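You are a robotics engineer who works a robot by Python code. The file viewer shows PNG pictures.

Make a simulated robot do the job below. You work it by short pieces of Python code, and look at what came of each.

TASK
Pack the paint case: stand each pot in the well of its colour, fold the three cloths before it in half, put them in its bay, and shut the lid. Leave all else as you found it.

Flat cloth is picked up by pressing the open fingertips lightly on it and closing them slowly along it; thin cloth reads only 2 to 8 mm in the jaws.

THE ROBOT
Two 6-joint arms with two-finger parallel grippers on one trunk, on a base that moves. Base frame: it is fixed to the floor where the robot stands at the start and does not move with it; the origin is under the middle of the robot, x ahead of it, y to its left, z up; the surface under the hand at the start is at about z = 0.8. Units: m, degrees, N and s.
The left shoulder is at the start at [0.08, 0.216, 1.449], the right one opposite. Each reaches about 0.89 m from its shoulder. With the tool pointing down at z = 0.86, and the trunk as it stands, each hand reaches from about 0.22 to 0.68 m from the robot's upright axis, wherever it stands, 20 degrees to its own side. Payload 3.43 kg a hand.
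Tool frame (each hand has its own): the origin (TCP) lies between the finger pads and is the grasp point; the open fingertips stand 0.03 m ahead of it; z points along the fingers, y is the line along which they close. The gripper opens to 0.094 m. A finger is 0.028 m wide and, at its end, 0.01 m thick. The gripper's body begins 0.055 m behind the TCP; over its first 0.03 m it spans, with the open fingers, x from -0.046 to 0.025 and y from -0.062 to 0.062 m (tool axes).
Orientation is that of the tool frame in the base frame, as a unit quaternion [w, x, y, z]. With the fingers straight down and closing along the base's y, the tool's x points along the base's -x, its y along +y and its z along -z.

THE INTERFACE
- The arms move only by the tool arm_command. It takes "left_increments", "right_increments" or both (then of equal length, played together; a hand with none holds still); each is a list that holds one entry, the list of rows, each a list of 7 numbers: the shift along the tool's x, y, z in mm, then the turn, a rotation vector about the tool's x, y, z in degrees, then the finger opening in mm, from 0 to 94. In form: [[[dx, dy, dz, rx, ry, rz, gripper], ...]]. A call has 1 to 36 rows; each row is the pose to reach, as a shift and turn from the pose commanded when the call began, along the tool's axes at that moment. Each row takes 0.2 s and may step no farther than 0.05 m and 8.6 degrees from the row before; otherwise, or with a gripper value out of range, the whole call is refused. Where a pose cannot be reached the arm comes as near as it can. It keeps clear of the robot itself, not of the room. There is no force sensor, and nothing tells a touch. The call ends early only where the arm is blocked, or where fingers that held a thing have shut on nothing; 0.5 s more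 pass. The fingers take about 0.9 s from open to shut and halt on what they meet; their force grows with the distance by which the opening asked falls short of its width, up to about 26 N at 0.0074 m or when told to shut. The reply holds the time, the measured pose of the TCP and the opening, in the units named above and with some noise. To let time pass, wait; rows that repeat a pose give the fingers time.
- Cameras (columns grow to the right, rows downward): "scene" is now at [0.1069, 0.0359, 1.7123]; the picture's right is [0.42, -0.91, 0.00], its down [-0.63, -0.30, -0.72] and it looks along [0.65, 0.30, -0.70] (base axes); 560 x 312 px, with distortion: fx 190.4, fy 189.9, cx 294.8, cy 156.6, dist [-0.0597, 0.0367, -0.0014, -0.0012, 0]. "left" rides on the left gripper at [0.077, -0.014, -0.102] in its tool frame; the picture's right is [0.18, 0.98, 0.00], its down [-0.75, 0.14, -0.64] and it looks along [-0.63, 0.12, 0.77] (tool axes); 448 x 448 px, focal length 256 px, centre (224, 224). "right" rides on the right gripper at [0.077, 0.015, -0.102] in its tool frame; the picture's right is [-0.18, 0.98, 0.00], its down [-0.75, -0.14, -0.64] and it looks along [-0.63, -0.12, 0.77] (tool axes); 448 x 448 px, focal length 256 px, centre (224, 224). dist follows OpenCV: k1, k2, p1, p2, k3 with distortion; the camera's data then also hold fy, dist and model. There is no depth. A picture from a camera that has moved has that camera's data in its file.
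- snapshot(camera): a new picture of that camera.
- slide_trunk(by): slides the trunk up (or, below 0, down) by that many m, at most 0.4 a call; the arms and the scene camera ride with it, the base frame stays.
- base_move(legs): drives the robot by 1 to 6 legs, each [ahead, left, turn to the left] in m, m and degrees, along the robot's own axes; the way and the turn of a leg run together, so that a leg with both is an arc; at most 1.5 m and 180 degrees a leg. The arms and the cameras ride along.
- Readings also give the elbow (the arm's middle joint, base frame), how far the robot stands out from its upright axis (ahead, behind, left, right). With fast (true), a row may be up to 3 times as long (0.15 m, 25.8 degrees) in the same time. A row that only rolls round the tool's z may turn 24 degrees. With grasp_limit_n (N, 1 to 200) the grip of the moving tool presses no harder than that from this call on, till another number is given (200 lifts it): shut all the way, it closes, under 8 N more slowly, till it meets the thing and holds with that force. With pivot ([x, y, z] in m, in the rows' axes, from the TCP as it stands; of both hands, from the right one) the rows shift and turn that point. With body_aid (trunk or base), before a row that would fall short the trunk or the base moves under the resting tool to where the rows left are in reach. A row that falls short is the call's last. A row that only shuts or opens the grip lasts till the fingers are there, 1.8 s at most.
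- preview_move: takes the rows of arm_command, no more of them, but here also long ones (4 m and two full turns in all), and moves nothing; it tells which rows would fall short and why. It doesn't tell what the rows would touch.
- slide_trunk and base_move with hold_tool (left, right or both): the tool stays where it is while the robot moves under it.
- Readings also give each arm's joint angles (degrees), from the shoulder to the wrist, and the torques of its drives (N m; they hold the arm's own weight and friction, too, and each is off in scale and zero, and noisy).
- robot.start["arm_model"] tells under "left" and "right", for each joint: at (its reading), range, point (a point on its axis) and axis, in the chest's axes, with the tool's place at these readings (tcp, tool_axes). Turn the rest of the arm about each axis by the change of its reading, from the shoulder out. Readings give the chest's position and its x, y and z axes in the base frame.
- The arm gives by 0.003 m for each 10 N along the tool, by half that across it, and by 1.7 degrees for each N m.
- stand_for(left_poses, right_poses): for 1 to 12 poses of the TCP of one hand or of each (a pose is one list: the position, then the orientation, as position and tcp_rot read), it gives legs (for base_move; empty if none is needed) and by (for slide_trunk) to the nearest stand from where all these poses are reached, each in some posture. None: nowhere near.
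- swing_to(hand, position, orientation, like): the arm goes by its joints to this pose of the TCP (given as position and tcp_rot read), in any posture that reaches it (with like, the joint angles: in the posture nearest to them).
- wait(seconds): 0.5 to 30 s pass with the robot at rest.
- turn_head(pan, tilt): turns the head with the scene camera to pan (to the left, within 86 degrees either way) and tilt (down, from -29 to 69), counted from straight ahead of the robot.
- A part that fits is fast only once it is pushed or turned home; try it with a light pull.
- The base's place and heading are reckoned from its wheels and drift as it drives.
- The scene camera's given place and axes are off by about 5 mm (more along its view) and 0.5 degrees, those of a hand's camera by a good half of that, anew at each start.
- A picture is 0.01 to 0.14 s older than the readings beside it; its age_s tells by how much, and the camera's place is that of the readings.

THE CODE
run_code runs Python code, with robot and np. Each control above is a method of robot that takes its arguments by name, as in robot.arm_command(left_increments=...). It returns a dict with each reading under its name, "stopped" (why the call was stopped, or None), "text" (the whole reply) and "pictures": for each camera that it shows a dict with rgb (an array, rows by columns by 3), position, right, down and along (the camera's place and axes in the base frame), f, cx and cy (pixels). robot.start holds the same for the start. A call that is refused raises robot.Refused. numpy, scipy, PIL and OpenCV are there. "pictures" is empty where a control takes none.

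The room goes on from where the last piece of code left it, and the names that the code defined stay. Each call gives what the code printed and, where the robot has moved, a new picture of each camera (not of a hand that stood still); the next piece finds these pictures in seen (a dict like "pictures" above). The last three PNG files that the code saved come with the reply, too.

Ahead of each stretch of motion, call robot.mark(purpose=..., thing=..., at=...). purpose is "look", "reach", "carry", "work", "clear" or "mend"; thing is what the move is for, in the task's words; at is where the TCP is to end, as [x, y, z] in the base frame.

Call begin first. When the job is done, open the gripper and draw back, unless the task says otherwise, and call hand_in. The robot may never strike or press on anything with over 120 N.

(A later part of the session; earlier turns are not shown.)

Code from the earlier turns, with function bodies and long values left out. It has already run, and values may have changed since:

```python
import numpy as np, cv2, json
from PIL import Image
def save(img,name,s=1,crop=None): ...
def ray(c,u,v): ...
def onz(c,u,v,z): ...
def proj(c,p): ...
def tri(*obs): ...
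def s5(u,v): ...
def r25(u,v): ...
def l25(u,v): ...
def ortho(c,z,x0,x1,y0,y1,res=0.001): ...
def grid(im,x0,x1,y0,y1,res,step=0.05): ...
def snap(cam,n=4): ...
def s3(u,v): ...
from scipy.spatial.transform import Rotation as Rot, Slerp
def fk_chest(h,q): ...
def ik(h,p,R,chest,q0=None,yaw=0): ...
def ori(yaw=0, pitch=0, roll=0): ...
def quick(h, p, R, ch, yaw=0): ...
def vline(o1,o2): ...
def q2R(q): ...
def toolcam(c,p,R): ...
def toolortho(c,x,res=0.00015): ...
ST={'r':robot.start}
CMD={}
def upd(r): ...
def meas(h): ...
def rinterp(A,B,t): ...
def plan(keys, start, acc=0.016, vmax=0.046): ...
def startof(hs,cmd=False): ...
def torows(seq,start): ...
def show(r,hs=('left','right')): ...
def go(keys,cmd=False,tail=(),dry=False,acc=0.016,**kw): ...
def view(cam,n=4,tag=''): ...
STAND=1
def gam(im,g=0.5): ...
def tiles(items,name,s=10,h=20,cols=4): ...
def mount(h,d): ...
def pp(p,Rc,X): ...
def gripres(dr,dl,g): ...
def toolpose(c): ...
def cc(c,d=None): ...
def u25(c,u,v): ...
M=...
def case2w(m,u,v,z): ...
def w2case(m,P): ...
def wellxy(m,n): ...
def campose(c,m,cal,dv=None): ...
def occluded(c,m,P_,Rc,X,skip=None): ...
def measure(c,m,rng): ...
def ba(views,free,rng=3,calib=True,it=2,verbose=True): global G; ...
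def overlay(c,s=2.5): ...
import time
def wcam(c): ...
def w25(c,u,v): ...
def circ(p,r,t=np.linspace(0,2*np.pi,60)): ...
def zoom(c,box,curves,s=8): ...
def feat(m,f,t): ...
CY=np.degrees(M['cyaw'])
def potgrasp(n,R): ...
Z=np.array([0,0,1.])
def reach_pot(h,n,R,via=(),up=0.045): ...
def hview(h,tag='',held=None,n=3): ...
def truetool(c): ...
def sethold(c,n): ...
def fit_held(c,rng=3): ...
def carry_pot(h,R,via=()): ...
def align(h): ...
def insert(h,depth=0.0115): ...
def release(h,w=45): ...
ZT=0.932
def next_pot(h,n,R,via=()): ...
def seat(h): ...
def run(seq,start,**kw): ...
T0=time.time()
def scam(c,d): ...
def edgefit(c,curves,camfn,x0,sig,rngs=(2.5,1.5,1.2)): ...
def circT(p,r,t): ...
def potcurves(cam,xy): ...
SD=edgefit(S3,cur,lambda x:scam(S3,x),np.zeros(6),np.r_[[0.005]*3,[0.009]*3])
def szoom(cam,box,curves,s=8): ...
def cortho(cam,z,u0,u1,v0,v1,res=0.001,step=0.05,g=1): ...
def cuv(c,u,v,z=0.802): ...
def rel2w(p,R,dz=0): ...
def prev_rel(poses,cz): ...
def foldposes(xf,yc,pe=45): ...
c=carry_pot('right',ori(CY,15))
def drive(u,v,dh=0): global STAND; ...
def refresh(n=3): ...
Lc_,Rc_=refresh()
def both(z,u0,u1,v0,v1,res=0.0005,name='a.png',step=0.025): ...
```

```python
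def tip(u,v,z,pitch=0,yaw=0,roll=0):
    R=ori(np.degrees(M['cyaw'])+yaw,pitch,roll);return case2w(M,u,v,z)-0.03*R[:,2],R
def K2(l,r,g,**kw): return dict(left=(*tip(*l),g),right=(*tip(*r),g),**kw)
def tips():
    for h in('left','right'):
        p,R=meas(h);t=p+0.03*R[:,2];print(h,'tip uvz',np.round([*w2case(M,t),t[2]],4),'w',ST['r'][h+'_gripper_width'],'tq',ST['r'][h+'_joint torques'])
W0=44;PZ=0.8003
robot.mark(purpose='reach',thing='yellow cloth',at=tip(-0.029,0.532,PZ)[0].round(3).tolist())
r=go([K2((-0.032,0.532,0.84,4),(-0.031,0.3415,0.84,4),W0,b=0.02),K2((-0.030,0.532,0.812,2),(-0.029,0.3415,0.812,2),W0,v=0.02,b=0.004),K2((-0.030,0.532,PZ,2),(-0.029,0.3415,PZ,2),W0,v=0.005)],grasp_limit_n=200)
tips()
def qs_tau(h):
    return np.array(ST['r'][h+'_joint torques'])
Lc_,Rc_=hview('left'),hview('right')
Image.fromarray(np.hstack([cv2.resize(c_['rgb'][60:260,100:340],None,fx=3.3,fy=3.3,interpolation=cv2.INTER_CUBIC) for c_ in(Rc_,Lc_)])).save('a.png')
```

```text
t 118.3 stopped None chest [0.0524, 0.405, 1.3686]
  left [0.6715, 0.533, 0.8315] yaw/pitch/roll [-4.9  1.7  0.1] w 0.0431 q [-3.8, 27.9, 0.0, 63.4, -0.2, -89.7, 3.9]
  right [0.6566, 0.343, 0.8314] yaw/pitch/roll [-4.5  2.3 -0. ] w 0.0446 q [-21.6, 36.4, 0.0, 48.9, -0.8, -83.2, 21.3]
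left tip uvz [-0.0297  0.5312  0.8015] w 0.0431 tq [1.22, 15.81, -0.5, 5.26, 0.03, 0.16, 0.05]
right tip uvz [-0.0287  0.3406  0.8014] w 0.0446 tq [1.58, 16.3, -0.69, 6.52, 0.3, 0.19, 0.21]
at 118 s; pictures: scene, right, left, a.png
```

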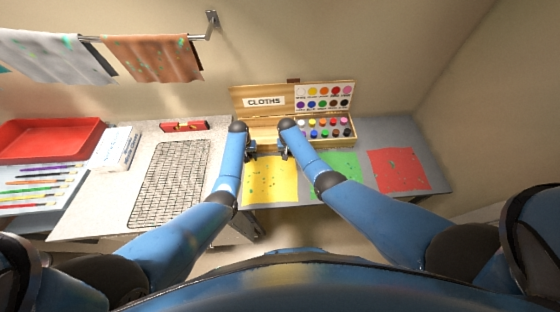

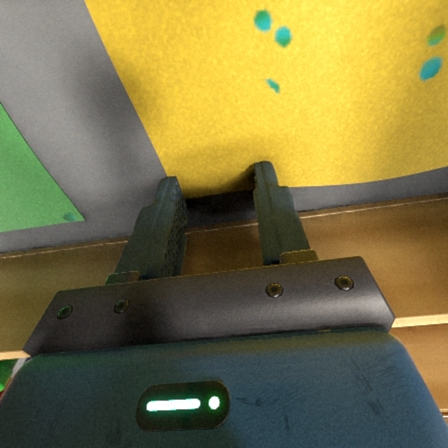

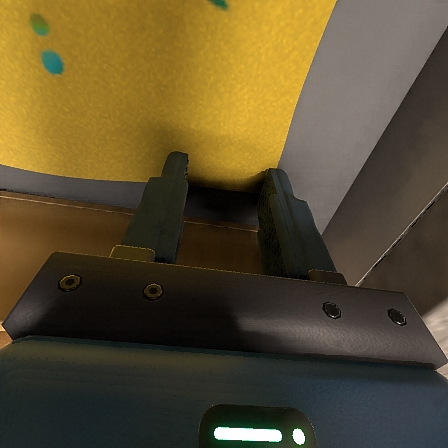

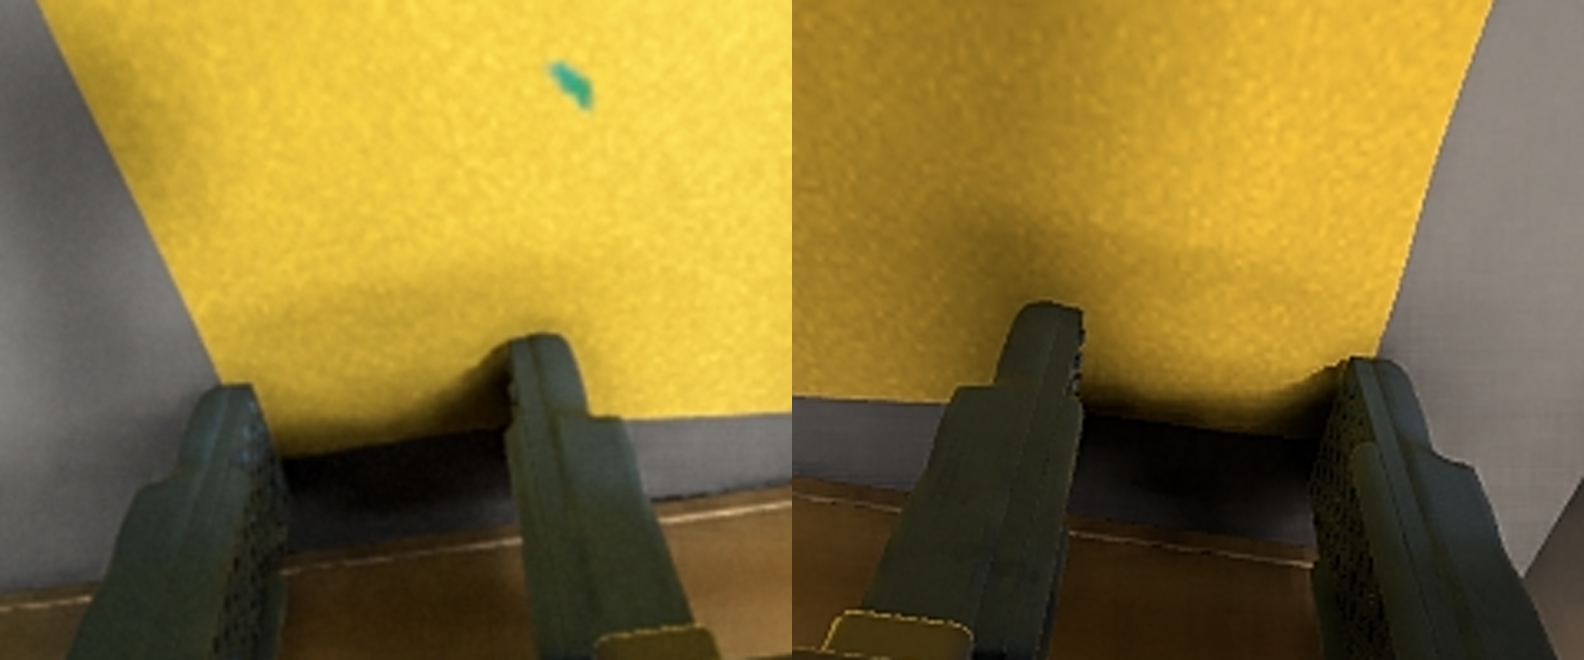

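```python
def pinch(W0,thing,n=8,dz=-0.0004,inward=0.45):
    st=startof(['left','right'],cmd=True);seq=[]
    for i in range(1,n+1):
        g=W0*(1-i/n);s=(W0-g)*inward/1000
        seq.append({h:(st[h][0]+sg*s*st[h][1][:,1]+dz*Z,st[h][1],g) for h,sg in(('left',-1),('right',1))})
    seq.append(seq[-1])
    robot.mark(purpose='reach',thing=thing,at=seq[-1]['left'][0].round(3).tolist())
    r=run(seq,st);tips();return r
def handpics(box=(60,20,388,280),s=2.4,name='a.png'):
    global Lc_,Rc_
    Lc_,Rc_=hview('left'),hview('right')
    Image.fromarray(np.hstack([cv2.resize(gam(c_['rgb'],0.8)[box[1]:box[3],box[0]:box[2]],None,fx=s,fy=s,interpolation=cv2.INTER_CUBIC) for c_ in(Rc_,Lc_)])).save(name)
r=pinch(W0,'yellow cloth');handpics()
```

```text
t 120.2 stopped None chest [0.0517, 0.4046, 1.3685]
  left [0.6693, 0.5132, 0.8315] yaw/pitch/roll [-4.9  1.8  0.1] w 0.002 q [-6.0, 28.1, 0.0, 63.0, -0.2, -89.4, 6.0]
  right [0.6584, 0.3606, 0.8317] yaw/pitch/roll [-4.5  2.  -0.2] w 0.002 q [-23.3, 38.8, 0.0, 44.6, -0.9, -81.7, 23.0]
left tip uvz [-0.0302  0.5113  0.8015] w 0.002 tq [-0.54, 15.42, -0.48, 6.13, 0.33, 0.08, 0.11]
right tip uvz [-0.0285  0.3582  0.8017] w 0.002 tq [-0.27, 17.26, -0.72, 6.83, 0.77, 0.87, 0.28]
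at 120 s; pictures: scene, right, left, a.png
```

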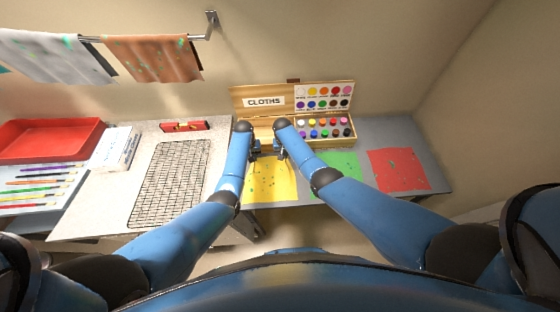

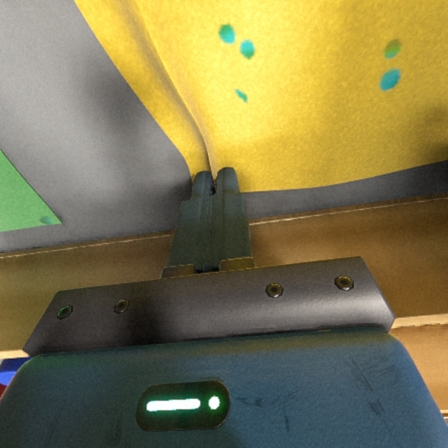

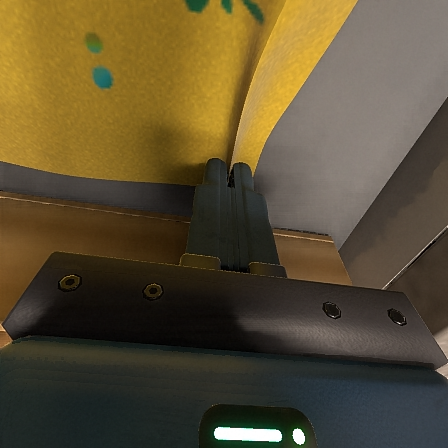

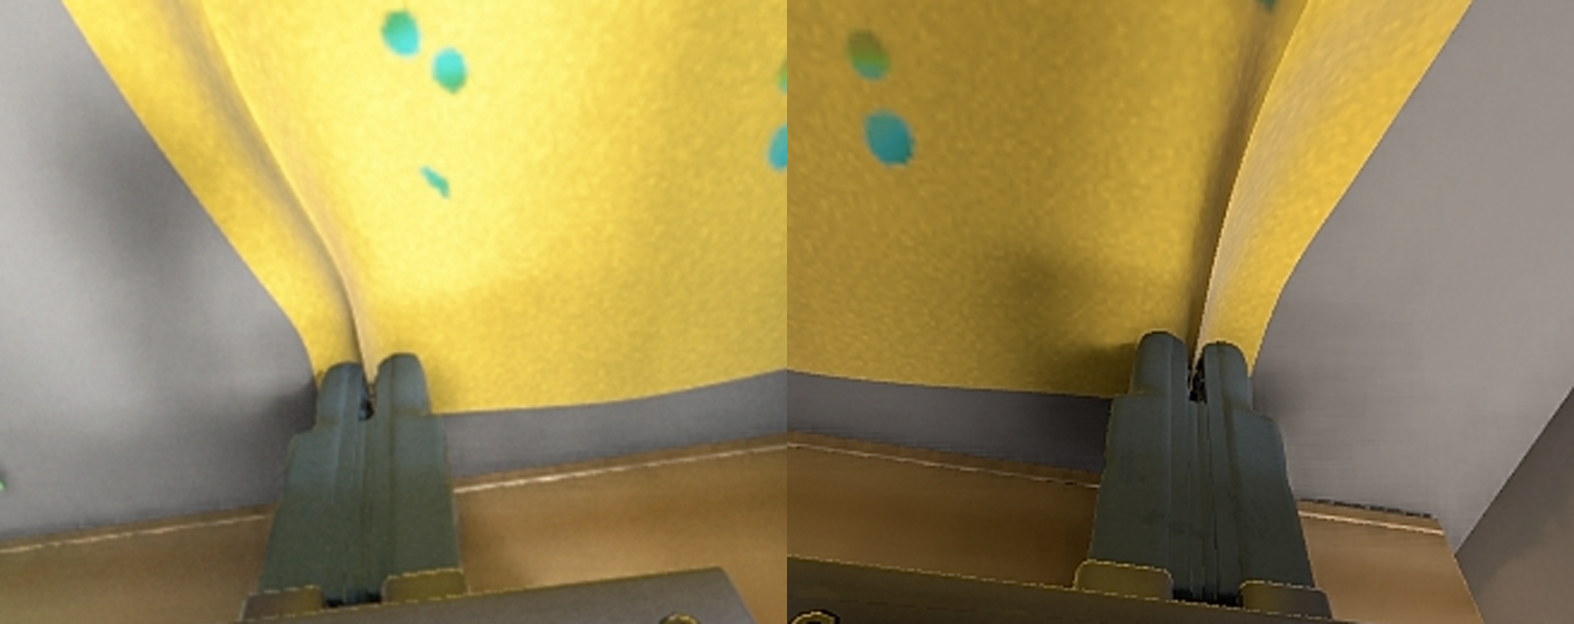

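```python
def foldarc(vl,vr,ul,ur,vl2,vr2,ul2,ur2,thing,pe=45,zend=0.816):
    prof=[(0.05,0.835,6),(0.26,0.878,16),(0.55,0.888,27),(0.83,0.866,38),(0.96,0.832,44),(1.0,zend,45)]
    keys=[K2((ul+(ul2-ul)*f,vl+(vl2-vl)*f,z,p*pe/45),(ur+(ur2-ur)*f,vr+(vr2-vr)*f,z,p*pe/45),0,b=0.03,v=0.03) for f,z,p in prof]
    robot.mark(purpose='work',thing=thing,at=keys[-1]['left'][0].round(3).tolist())
    r=go(keys,cmd=True,acc=0.01);tips();return r
def scenepic(u0=-0.32,u1=0.02,v0=0.25,v1=0.62,name='b.png',z=0.803,res=0.0005):
    global Sx
    Sx=scam(view('scene',5),SD);Image.fromarray(cortho(Sx,z,u0,u1,v0,v1,res)).save(name)
r=foldarc(0.512,0.3605,-0.030,-0.029,0.512,0.3605,-0.243,-0.241,'yellow cloth')
handpics();scenepic()
```

```text
t 123.3 stopped None chest [0.0525, 0.4049, 1.3686]
  left [0.4366, 0.5319, 0.8384] yaw/pitch/roll [-4.4 45.1 -0.4] w 0.002 q [-21.0, -31.5, 0.0, 117.8, -20.9, -45.2, 30.6]
  right [0.427, 0.381, 0.8377] yaw/pitch/roll [-4.6 45.1 -0.1] w 0.002 q [-56.2, -13.7, 0.0, 105.8, -39.1, -68.2, 62.9]
left tip uvz [-0.2434  0.5107  0.8172] w 0.002 tq [0.3, -1.87, -0.45, 6.03, -0.13, 0.44, 0.12]
right tip uvz [-0.2406  0.3596  0.8165] w 0.002 tq [1.07, 2.04, -0.69, 7.39, -0.02, 0.53, 0.28]
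at 123 s; pictures: scene, right, left, a.png, b.png
```

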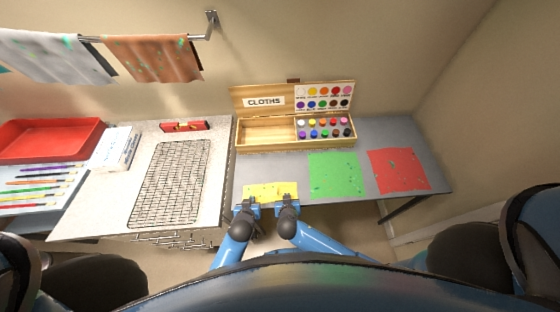

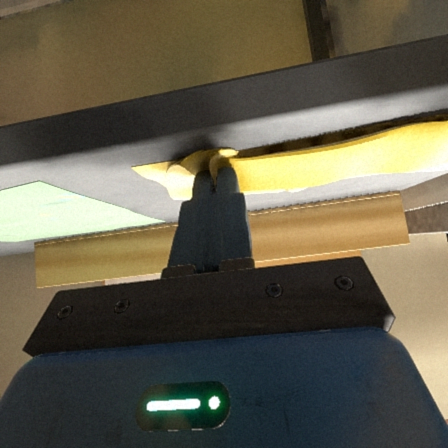

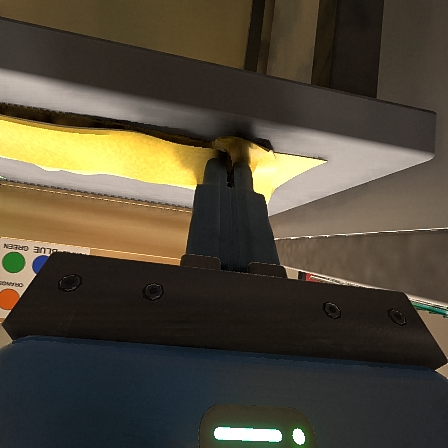

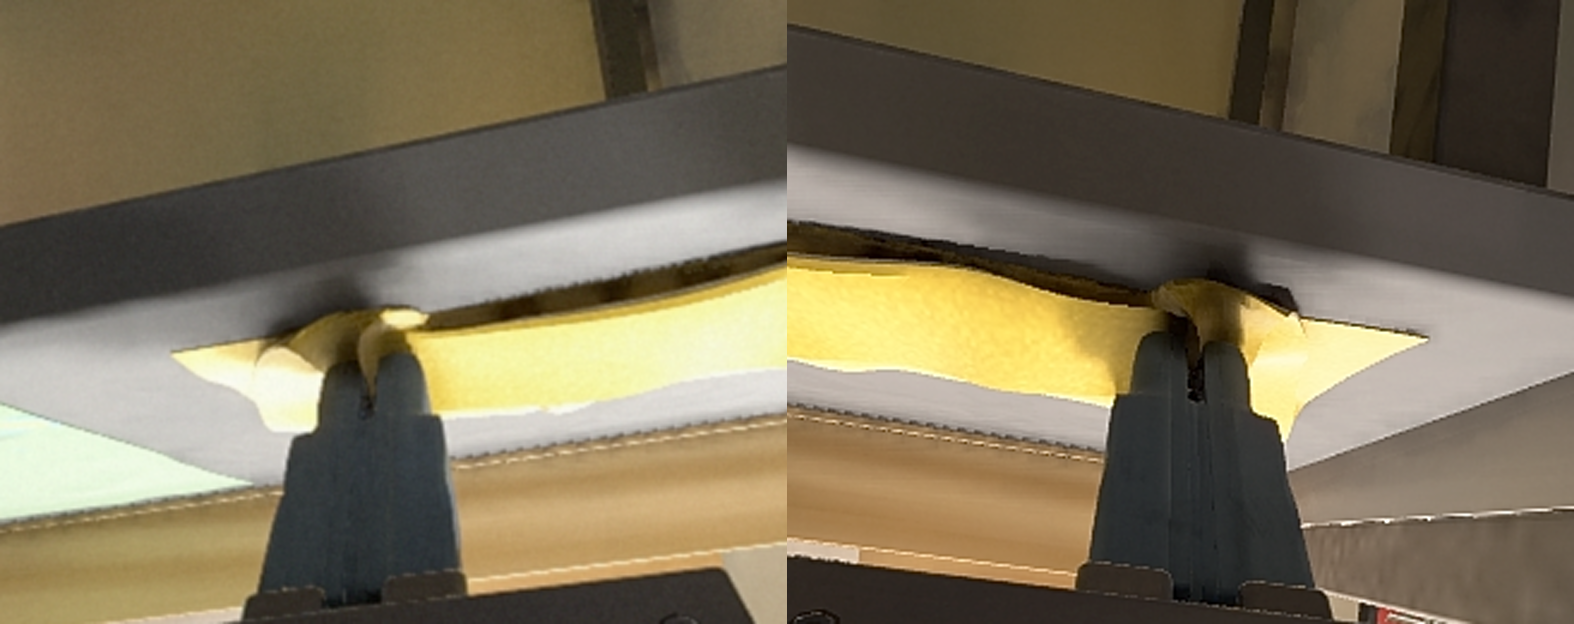

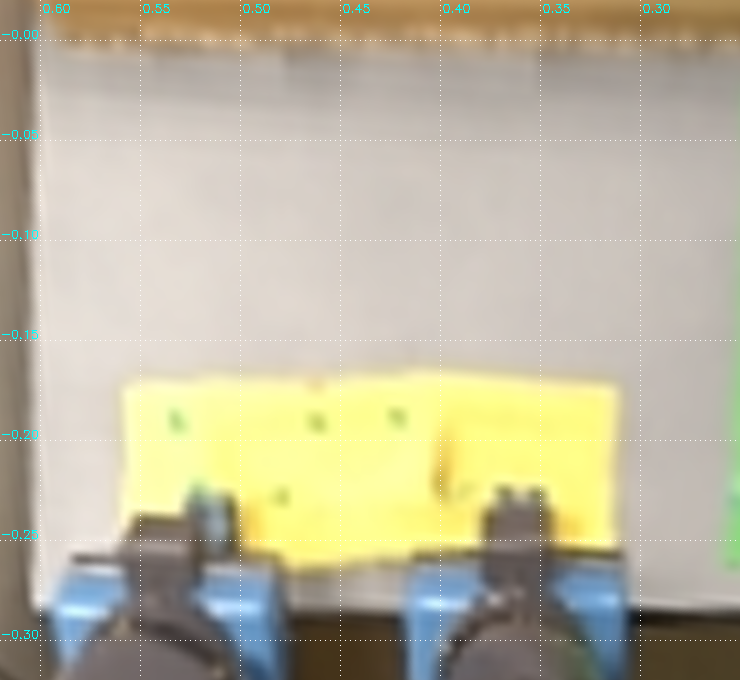

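```python
def corner(u,v,h,p): return (u+0.014*np.cos(np.radians(p)),v,0.802+h+0.014*np.sin(np.radians(p)),p)
def KC(u,h,p,vl,vr,du=0,g=0,**kw): return K2(corner(u,vl,h,p),corner(u+du,vr,h,p),g,**kw)
vl,vr=0.511,0.3615
keys=[KC(-0.225,0.055,45,vl,vr,0.002,v=0.03),KC(-0.165,0.098,42,vl,vr,0.002,v=0.03),KC(-0.108,0.074,42,vl,vr,0.002,v=0.025,b=0.004),KC(-0.155,0.074,50,vl,vr,0.002,v=0.025,b=0.02),KC(-0.217,0.025,60,vl,vr,0.002,v=0.02)]
robot.mark(purpose='mend',thing='yellow cloth',at=keys[-1]['left'][0].round(3).tolist())
r=go(keys,cmd=True,acc=0.01);tips();handpics();scenepic()
```

```text
t 127.0 stopped None chest [0.0529, 0.4051, 1.3685]
  left [0.465, 0.5286, 0.8545] yaw/pitch/roll [-5.1 59.9 -0.1] w 0.002 q [-21.6, -31.1, 0.0, 113.0, -39.5, -29.7, 46.8]
  right [0.4549, 0.3793, 0.8534] yaw/pitch/roll [-5.  60.1  0.4] w 0.002 q [-57.0, -13.6, 0.0, 101.0, -56.5, -60.0, 74.5]
left tip uvz [-0.2101  0.5096  0.8395] w 0.002 tq [0.33, -0.7, -0.46, 7.59, -0.43, 0.73, 0.12]
right tip uvz [-0.2079  0.3603  0.8384] w 0.002 tq [1.21, 3.69, -0.81, 8.49, -0.7, 0.49, 0.21]
at 127 s; pictures: scene, right, left, a.png, b.png
```

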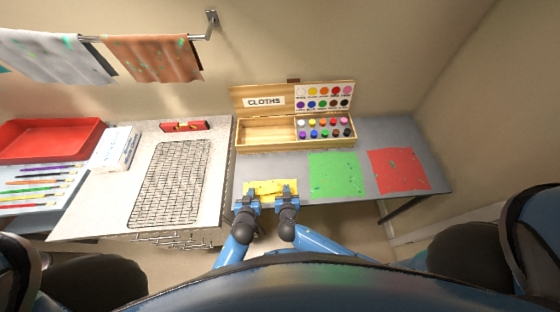

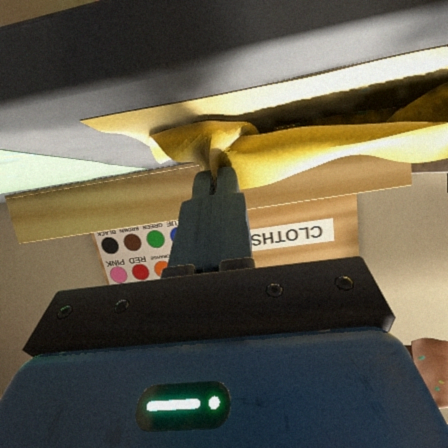

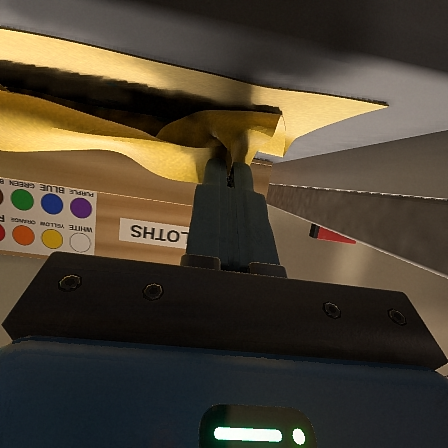

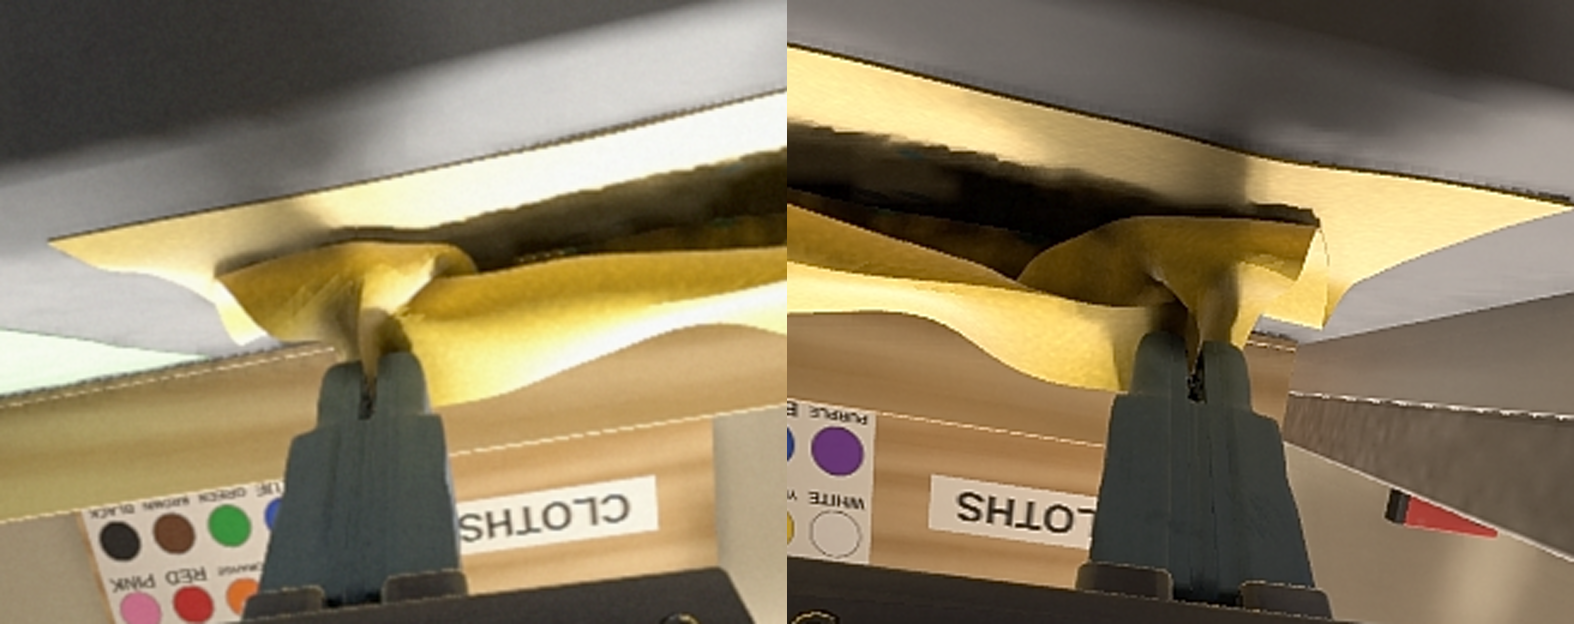

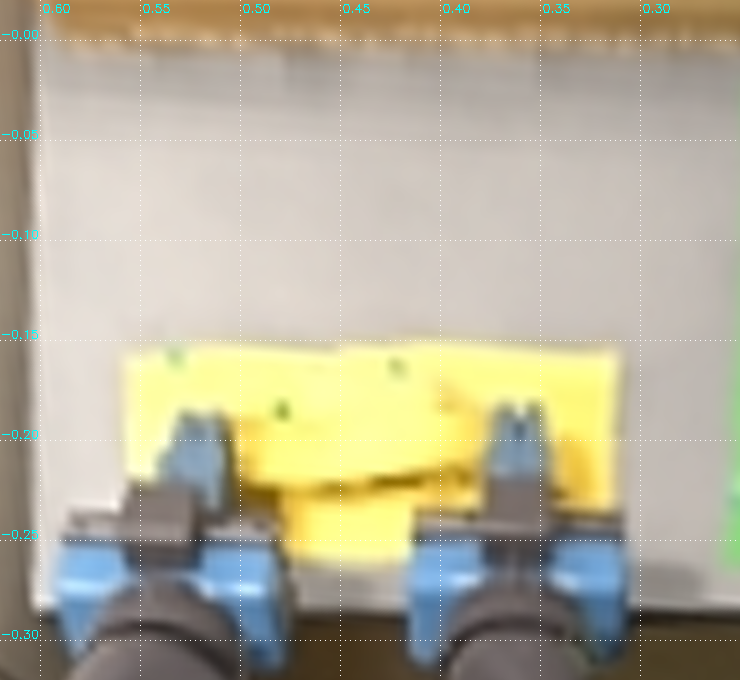

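```python
def letgo_fold(vl,vr,u,thing,du=0.002):
    st=startof(['left','right'],cmd=True)
    first={h:(st[h][0],st[h][1],12) for h in st}
    keys=[KC(u-0.025,0.034,54,vl+0.014,vr-0.014,du,40,v=0.02,b=0.015),KC(u-0.02,0.115,28,vl+0.02,vr-0.02,du,40)]
    seq=[first]+plan(keys,first,acc=0.014)
    robot.mark(purpose='clear',thing=thing,at=keys[-1]['left'][0].round(3).tolist())
    return run(seq,st)
r=letgo_fold(vl,vr,-0.217,'yellow cloth');handpics((0,0,448,280),1.8);scenepic()
Image.fromarray(np.vstack([cortho(cc(c_),0.804,-0.30,-0.10,0.26,0.62,0.0004,0.025,0.8) for c_ in(Lc_,Rc_)])).save('c.png')
```

```text
t 129.9 stopped None chest [0.053, 0.4051, 1.3685]
  left [0.4642, 0.5492, 0.9504] yaw/pitch/roll [-4.7 27.9 -0. ] w 0.0389 q [-9.5, -17.2, 0.0, 135.9, -4.5, -91.2, 8.5]
  right [0.4509, 0.3598, 0.9498] yaw/pitch/roll [-4.5 28.2  0.1] w 0.0388 q [-42.3, -4.4, 0.0, 124.3, -18.4, -97.8, 35.7]
at 130 s; pictures: scene, right, left, a.png, b.png, c.png
```

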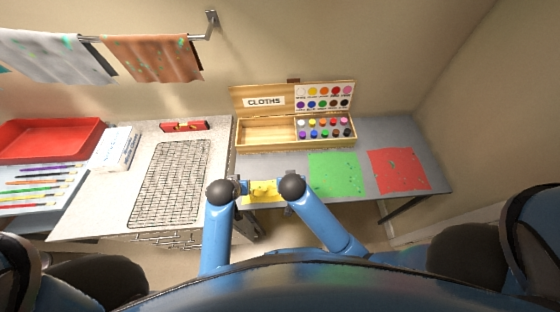

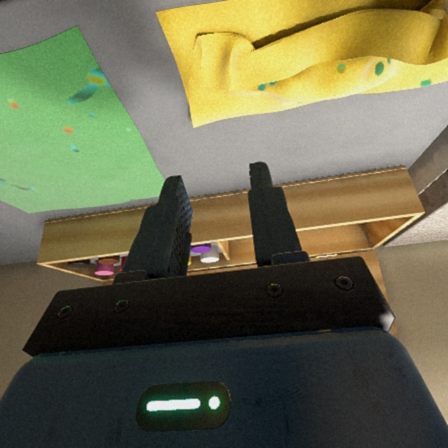

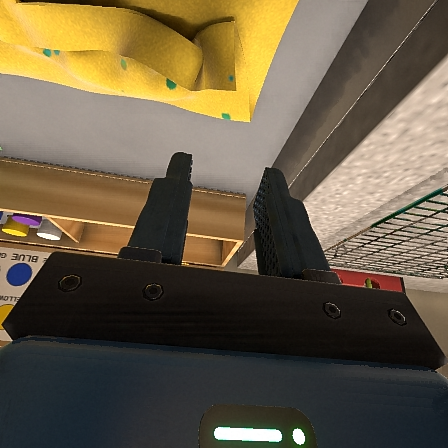

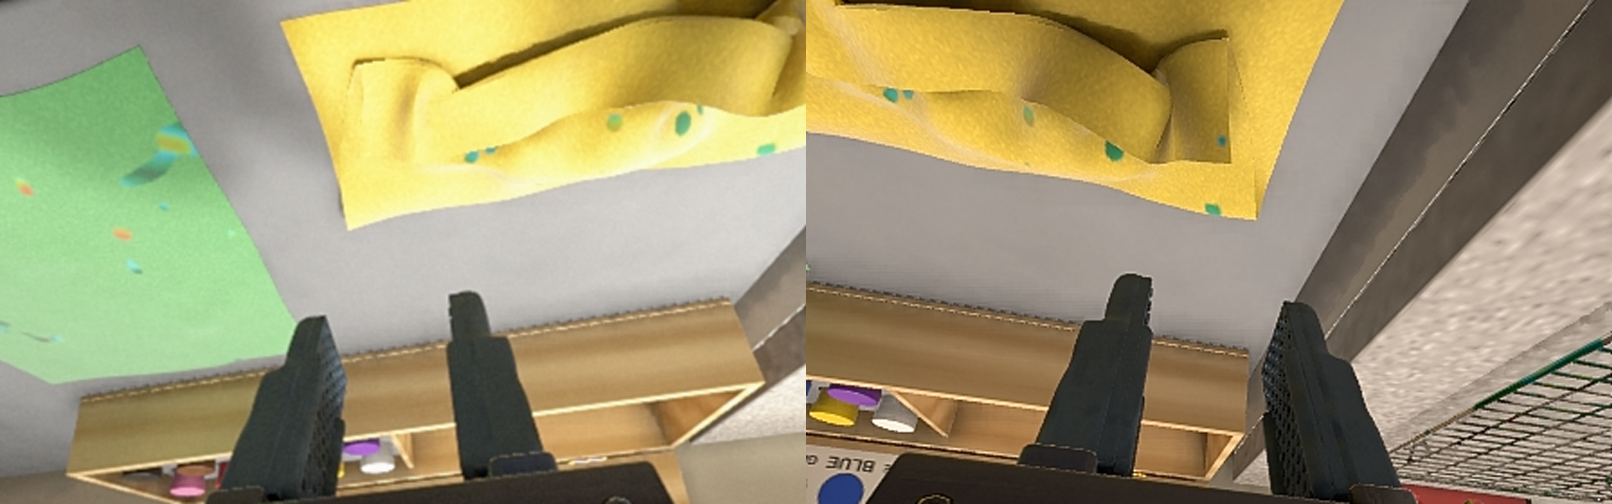

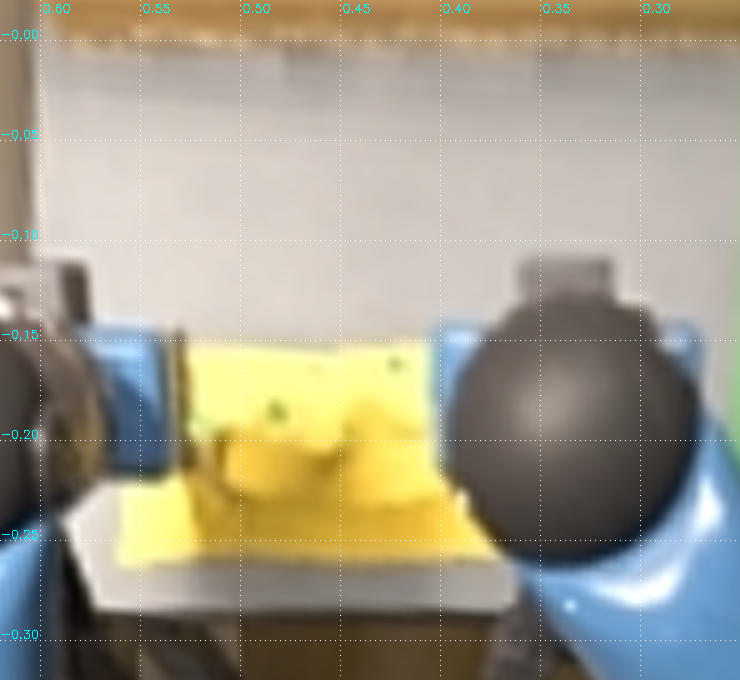

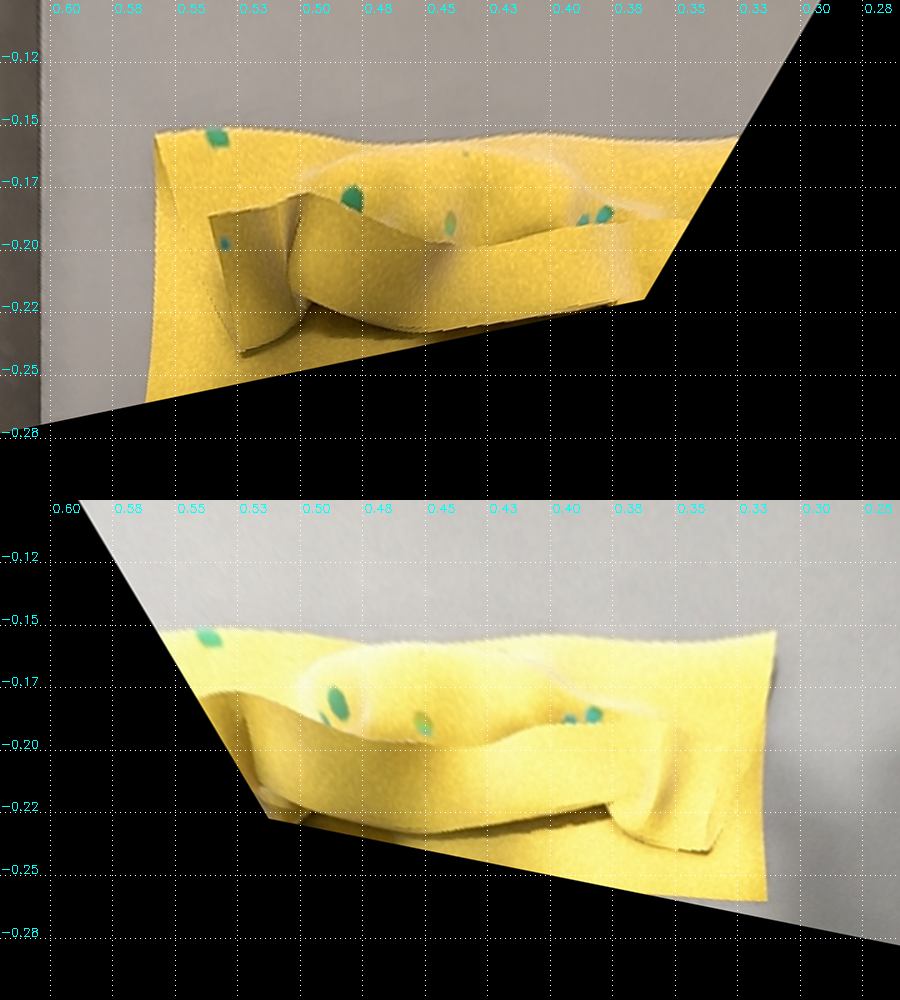

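```python
import os
print(time.time()-T0)
try: print([(f,round((time.time()-os.stat(f).st_mtime)/60,1)) for f in sorted(os.listdir('.'),key=lambda f:os.stat(f).st_mtime)[:3]])
except Exception as e: print(e)
def crease_poses(xm,yc,yl,yr):
    out=[[((0.5,0.2,0.97),ori(0,20)),((0.5,-0.2,0.97),ori(0,20))]]
    for x,z,lean in((xm,0.801,0),(xm-0.06,0.93,18),(xm-0.06,0.94,18),(xm+0.03,0.81,15)):
        ps=[]
        for s,yw in((1,yl),(-1,yr)):
            R=Rot.from_euler('y',-lean,degrees=True).as_matrix()@ori(yw,0);ps.append((np.array([x,yc+s*0.112,z])-0.03*R[:,2],R))
        out.append(ps)
    return out
for xm,yc in((0.49,0.085),(0.36,0.15),(0.36,-0.15),(0.42,0),(0.49,-0.22)):
    for yl,yr in((-90,90),):
        print(xm,yc,yl,yr,prev_rel(crease_poses(xm,yc,yl,yr),1.37)[:330])
```

```text
439.4787621498108
[('now.json', 29978952.2), ('printed.txt', 24.0), ('a.png', 0.5)]
0.49 0.085 -90 90 every row is in reach
0.36 0.15 -90 90 left hand would fall short: row 4 (row 4: joint 3 at its end (1 is at the shoulder); short by 0.012 m and 0.0 degrees; another posture of the arm reaches the last pose; with body_aid the robot looks for a place from which the rows are in reach)
0.36 -0.15 -90 90 right hand would fall short: row 3, 4 (row 3: joint 3 at its end (1 is at the shoulder); short by 0.004 m and 0.0 degrees; another posture of the arm reaches the last pose; with body_aid the robot looks for a place from which the rows are in reach)
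0.42 0 -90 90 every row is in reach
0.49 -0.22 -90 90 every row is in reach
at 130 s; pictures: scene
```

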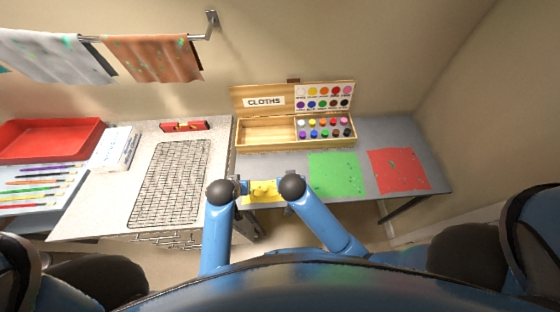

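```python
def tipx(h,u,v,z,lean=0):
    R=Rot.from_euler('z',M['cyaw']).as_matrix()@Rot.from_euler('y',-lean,degrees=True).as_matrix()@ori(-90 if h=='left' else 90)
    return case2w(M,u,v,z)-0.03*R[:,2],R
def KX(ul,vl,ur,vr,z,lean,g,**kw): return dict(left=(*tipx('left',ul,vl,z,lean),g),right=(*tipx('right',ur,vr,z,lean),g),**kw)
def descend(ul,vl,ur,vr,z,lean,g,via=()):
    r=go(list(via)+[KX(ul,vl,ur,vr,z+0.045,lean+3,g,b=0.03),KX(ul,vl,ur,vr,z+0.011,lean,g,v=0.02,b=0.004),KX(ul,vl,ur,vr,z,lean,g,v=0.005)]);tips();return r
robot.mark(purpose='mend',thing='yellow cloth',at=tipx('left',-0.158,0.545,0.8003)[0].round(3).tolist())
r=descend(-0.158,0.545,-0.160,0.325,0.8003,-2.5,32)
handpics()
```

```text
t 133.7 stopped None chest [0.0524, 0.405, 1.3686]
  left [0.5469, 0.557, 0.8311] yaw/pitch/roll [-94.7  -0.2  -2.4] w 0.0328 q [-3.1, 8.4, 0.0, 91.9, 0.0, -102.7, -86.6]
  right [0.5261, 0.3375, 0.8309] yaw/pitch/roll [85.1  0.1  2.6] w 0.0328 q [-24.9, 15.0, 0.0, 83.0, 1.1, -100.4, -64.9]
left tip uvz [-0.158   0.545   0.8011] w 0.0328 tq [1.04, 9.94, -0.53, 5.78, 0.0, 0.03, 0.03]
right tip uvz [-0.1608  0.3244  0.8009] w 0.0328 tq [1.24, 11.14, -0.66, 7.53, 0.26, 0.24, 0.27]
at 134 s; pictures: scene, right, left, a.png
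```

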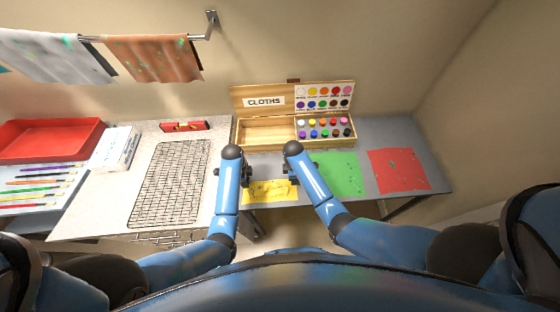

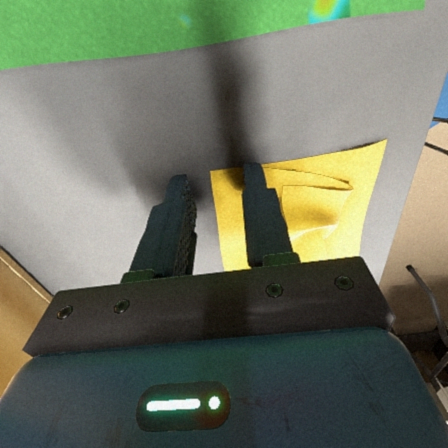

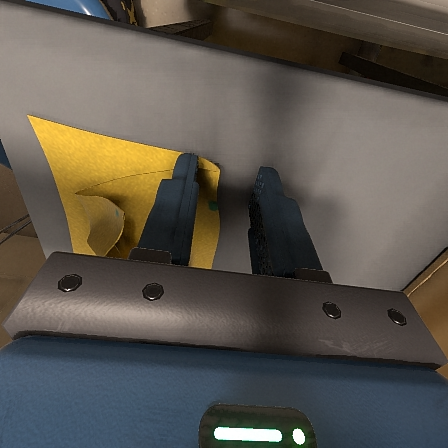

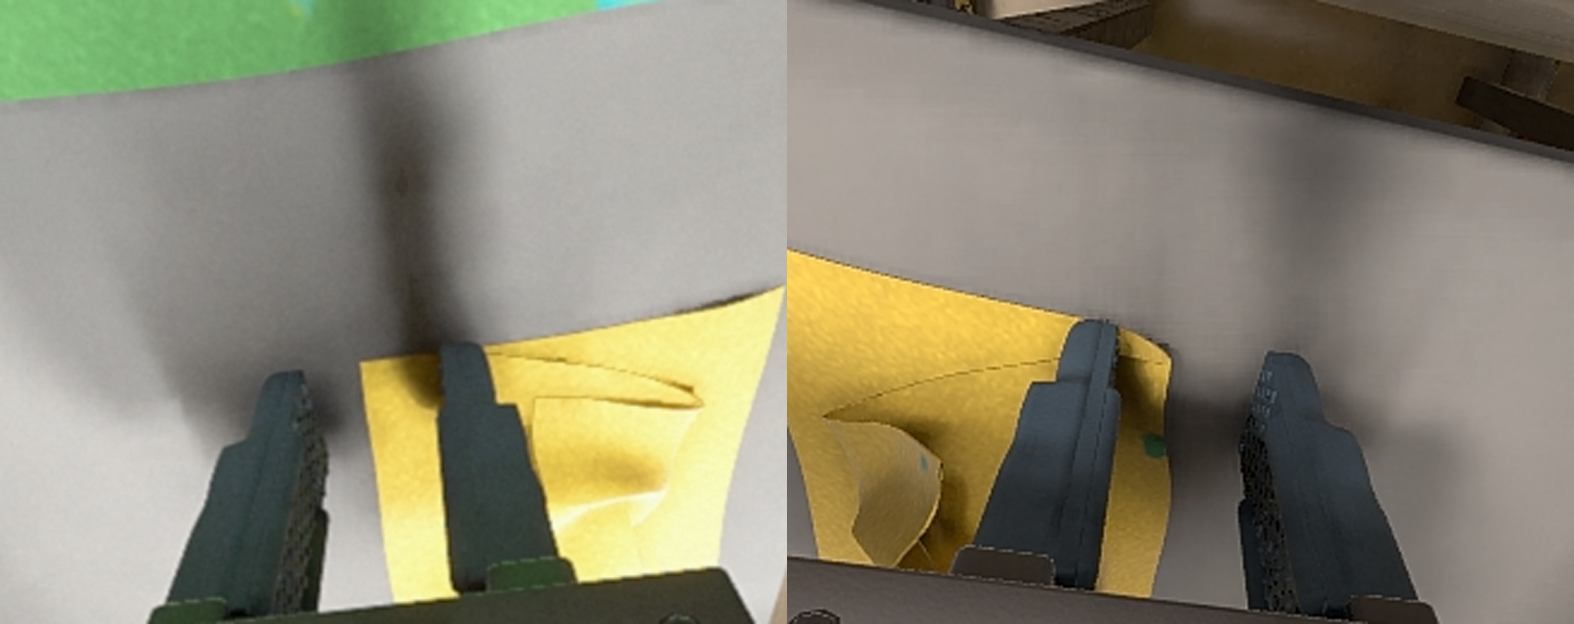

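```python
def pinchx(W0,thing,purpose='reach',n=7,dz=-0.001,back=0.4):
    st=startof(['left','right'],cmd=True);seq=[];eu=np.array([np.cos(M['cyaw']),np.sin(M['cyaw']),0])
    for i in range(1,n+1):
        g=W0*(1-i/n);s=(W0-g)*back/1000
        seq.append({h:(st[h][0]-s*eu+dz*Z,st[h][1],g) for h in st})
    seq.append(seq[-1])
    robot.mark(purpose=purpose,thing=thing,at=seq[-1]['left'][0].round(3).tolist())
    r=run(seq,st);tips();return r
r=pinchx(32,'yellow cloth','mend');handpics()
```

```text
t 135.5 stopped None chest [0.0529, 0.405, 1.3685]
  left [0.5361, 0.5578, 0.8315] yaw/pitch/roll [-94.6  -0.2  -2.2] w 0.0052 q [-3.2, 6.5, 0.0, 94.4, 0.0, -103.1, -86.4]
  right [0.515, 0.3388, 0.8316] yaw/pitch/roll [85.1  0.2  2.1] w 0.0 q [-25.6, 12.9, 0.0, 86.1, 1.1, -100.8, -64.2]
left tip uvz [-0.1687  0.5449  0.8015] w 0.0052 tq [0.65, 7.02, -0.51, 4.7, 0.02, -0.43, 0.06]
right tip uvz [-0.1718  0.3249  0.8016] w 0.0 tq [0.82, 7.85, -0.69, 6.27, 0.44, -0.25, 0.17]
at 136 s; pictures: scene, right, left, a.png
```

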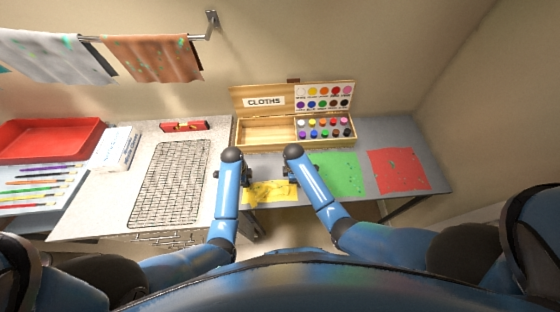

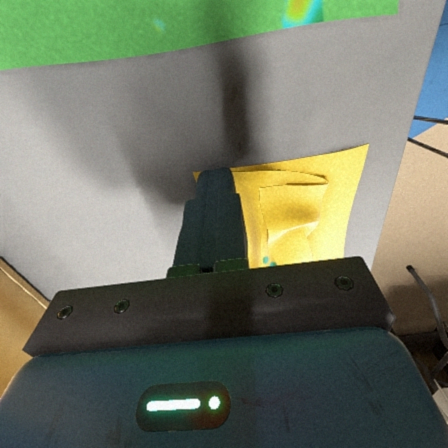

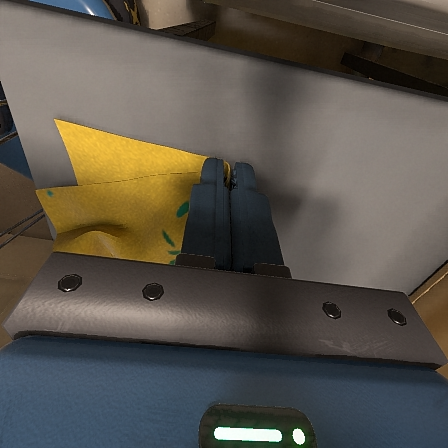

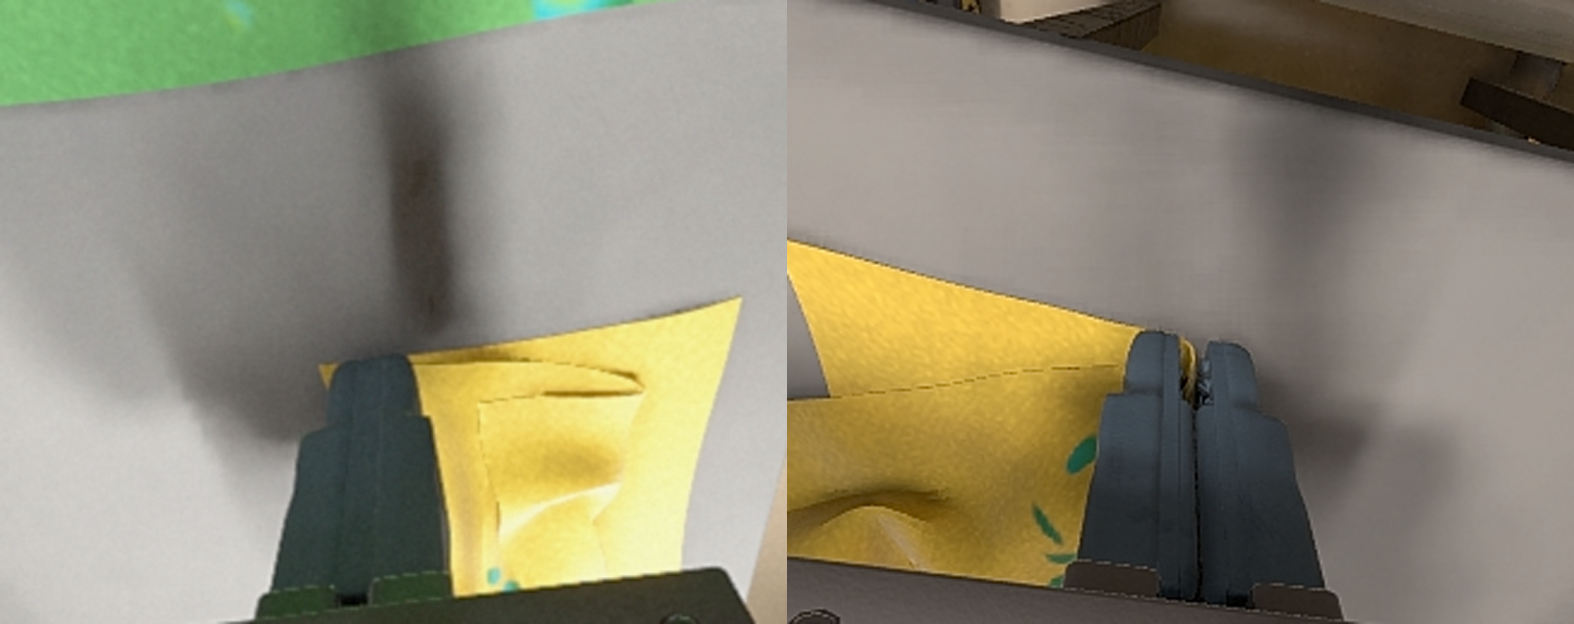

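```python
scenepic(-0.32,-0.08,0.27,0.62,res=0.0004)
Image.fromarray(np.vstack([cortho(cc(c_),0.802,-0.31,-0.12,0.28,0.60,0.0003,0.02,0.8) for c_ in(Lc_,Rc_)])).save('c.png')
```

```text
at 136 s; pictures: b.png, c.png
```

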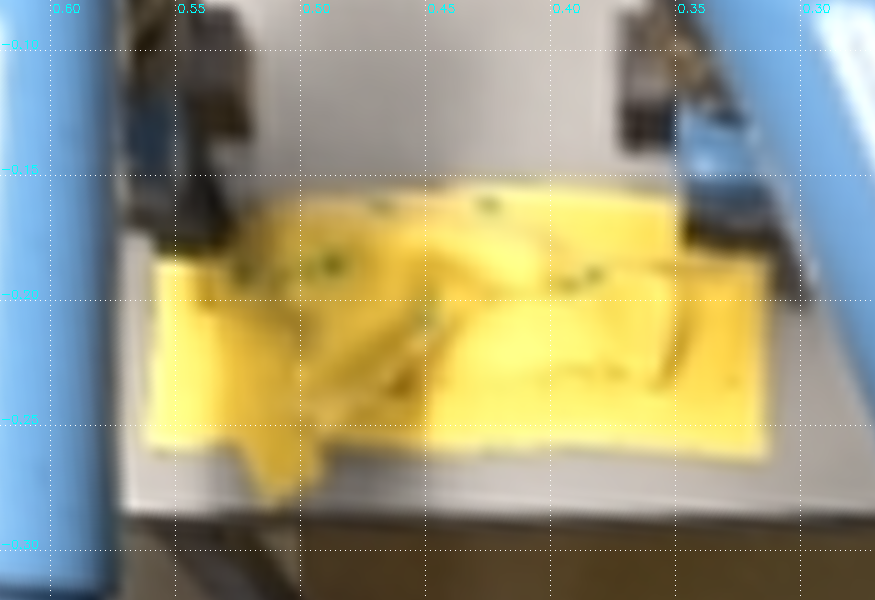

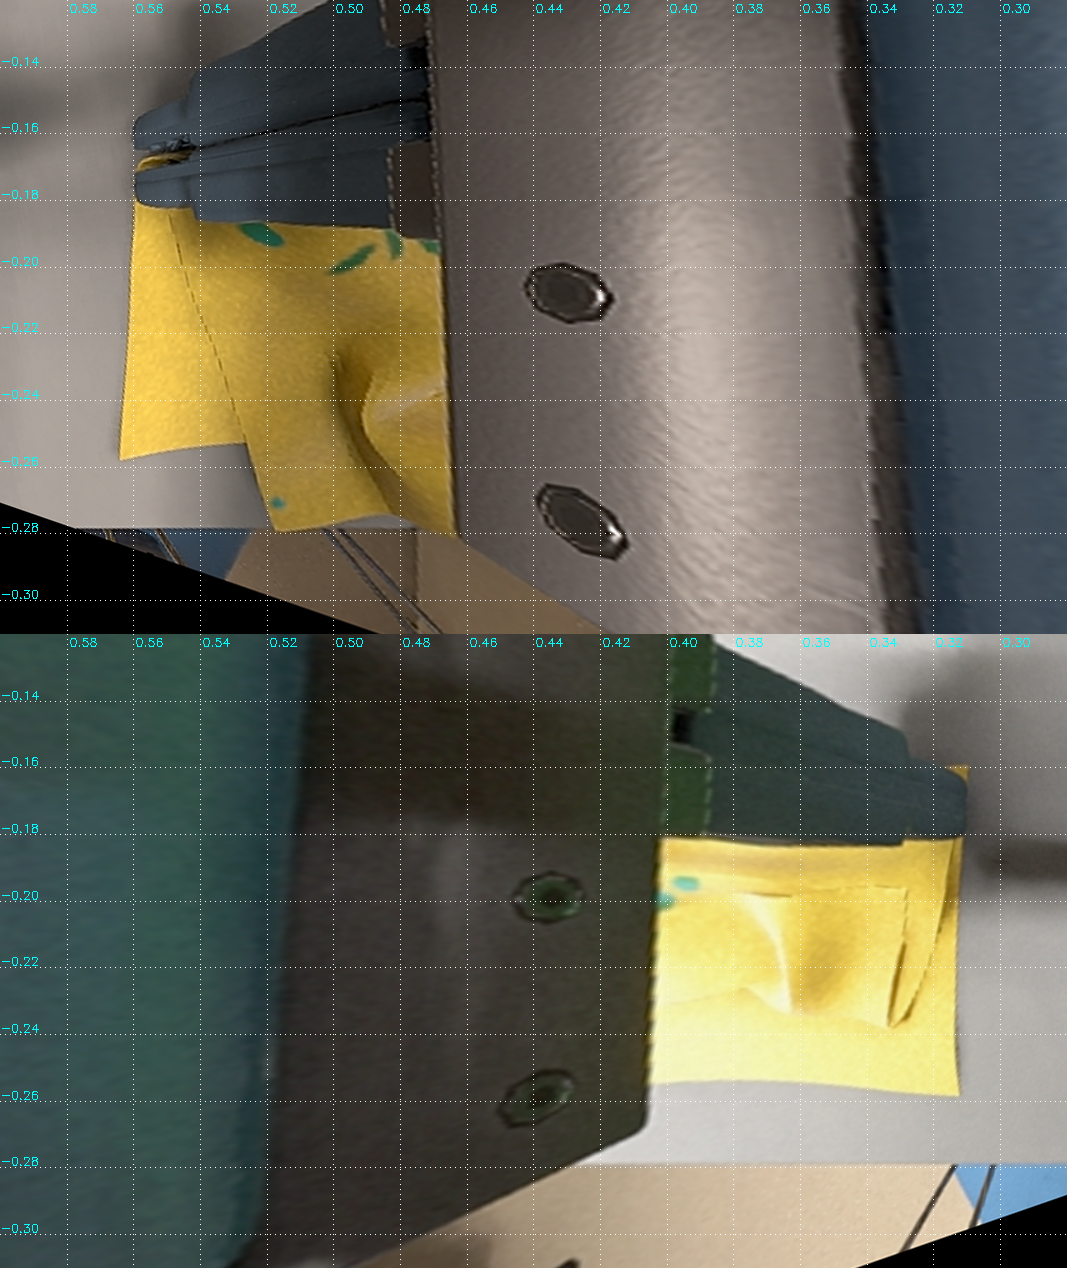

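```python
robot.mark(purpose='mend',thing='yellow cloth',at=tipx('right',-0.198,0.319,0.8003)[0].round(3).tolist())
def k1(h,u,v,z,lean,g,**kw): return {h:(*tipx(h,u,v,z,lean),g),**kw}
st=startof(['right'],cmd=True)
seq=plan([k1('right',-0.174,0.324,0.809,-1,0,v=0.008,b=0.001),k1('right',-0.182,0.319,0.810,0,38,v=0.004,b=0.001)],st)
seq.append(seq[-1])
seq+=plan([k1('right',-0.182,0.319,0.7998,0,38,v=0.005)],seq[-1])
r=run(seq,st);tips()
c=hview('right');save(gam(c['rgb'],0.8),'b.png',3,(100,80,400,290))
st=startof(['right'],cmd=True)
seq=[k1('right',-0.182-0.016*i/8,0.319,0.7996,0,38*(1-i/8)) for i in range(1,9)];seq.append(seq[-1])
r=run(seq,st);tips();handpics()
```

```text
Traceback (most recent call last):
  File "code49", line 5, in <module>
    seq=plan([k1('right',-0.174,0.324,0.809,-1,0,v=0.008,b=0.001),k1('right',-0.182,0.319,0.810,0,38,v=0.004,b=0.001)],st)
              ~~^^^^^^^^^^^^^^^^^^^^^^^^^^^^^^^^^^^^^^^^^^^^^^^^^
TypeError: k1() got multiple values for argument 'v'
at 136 s; pictures: none, as the robot has not moved
```

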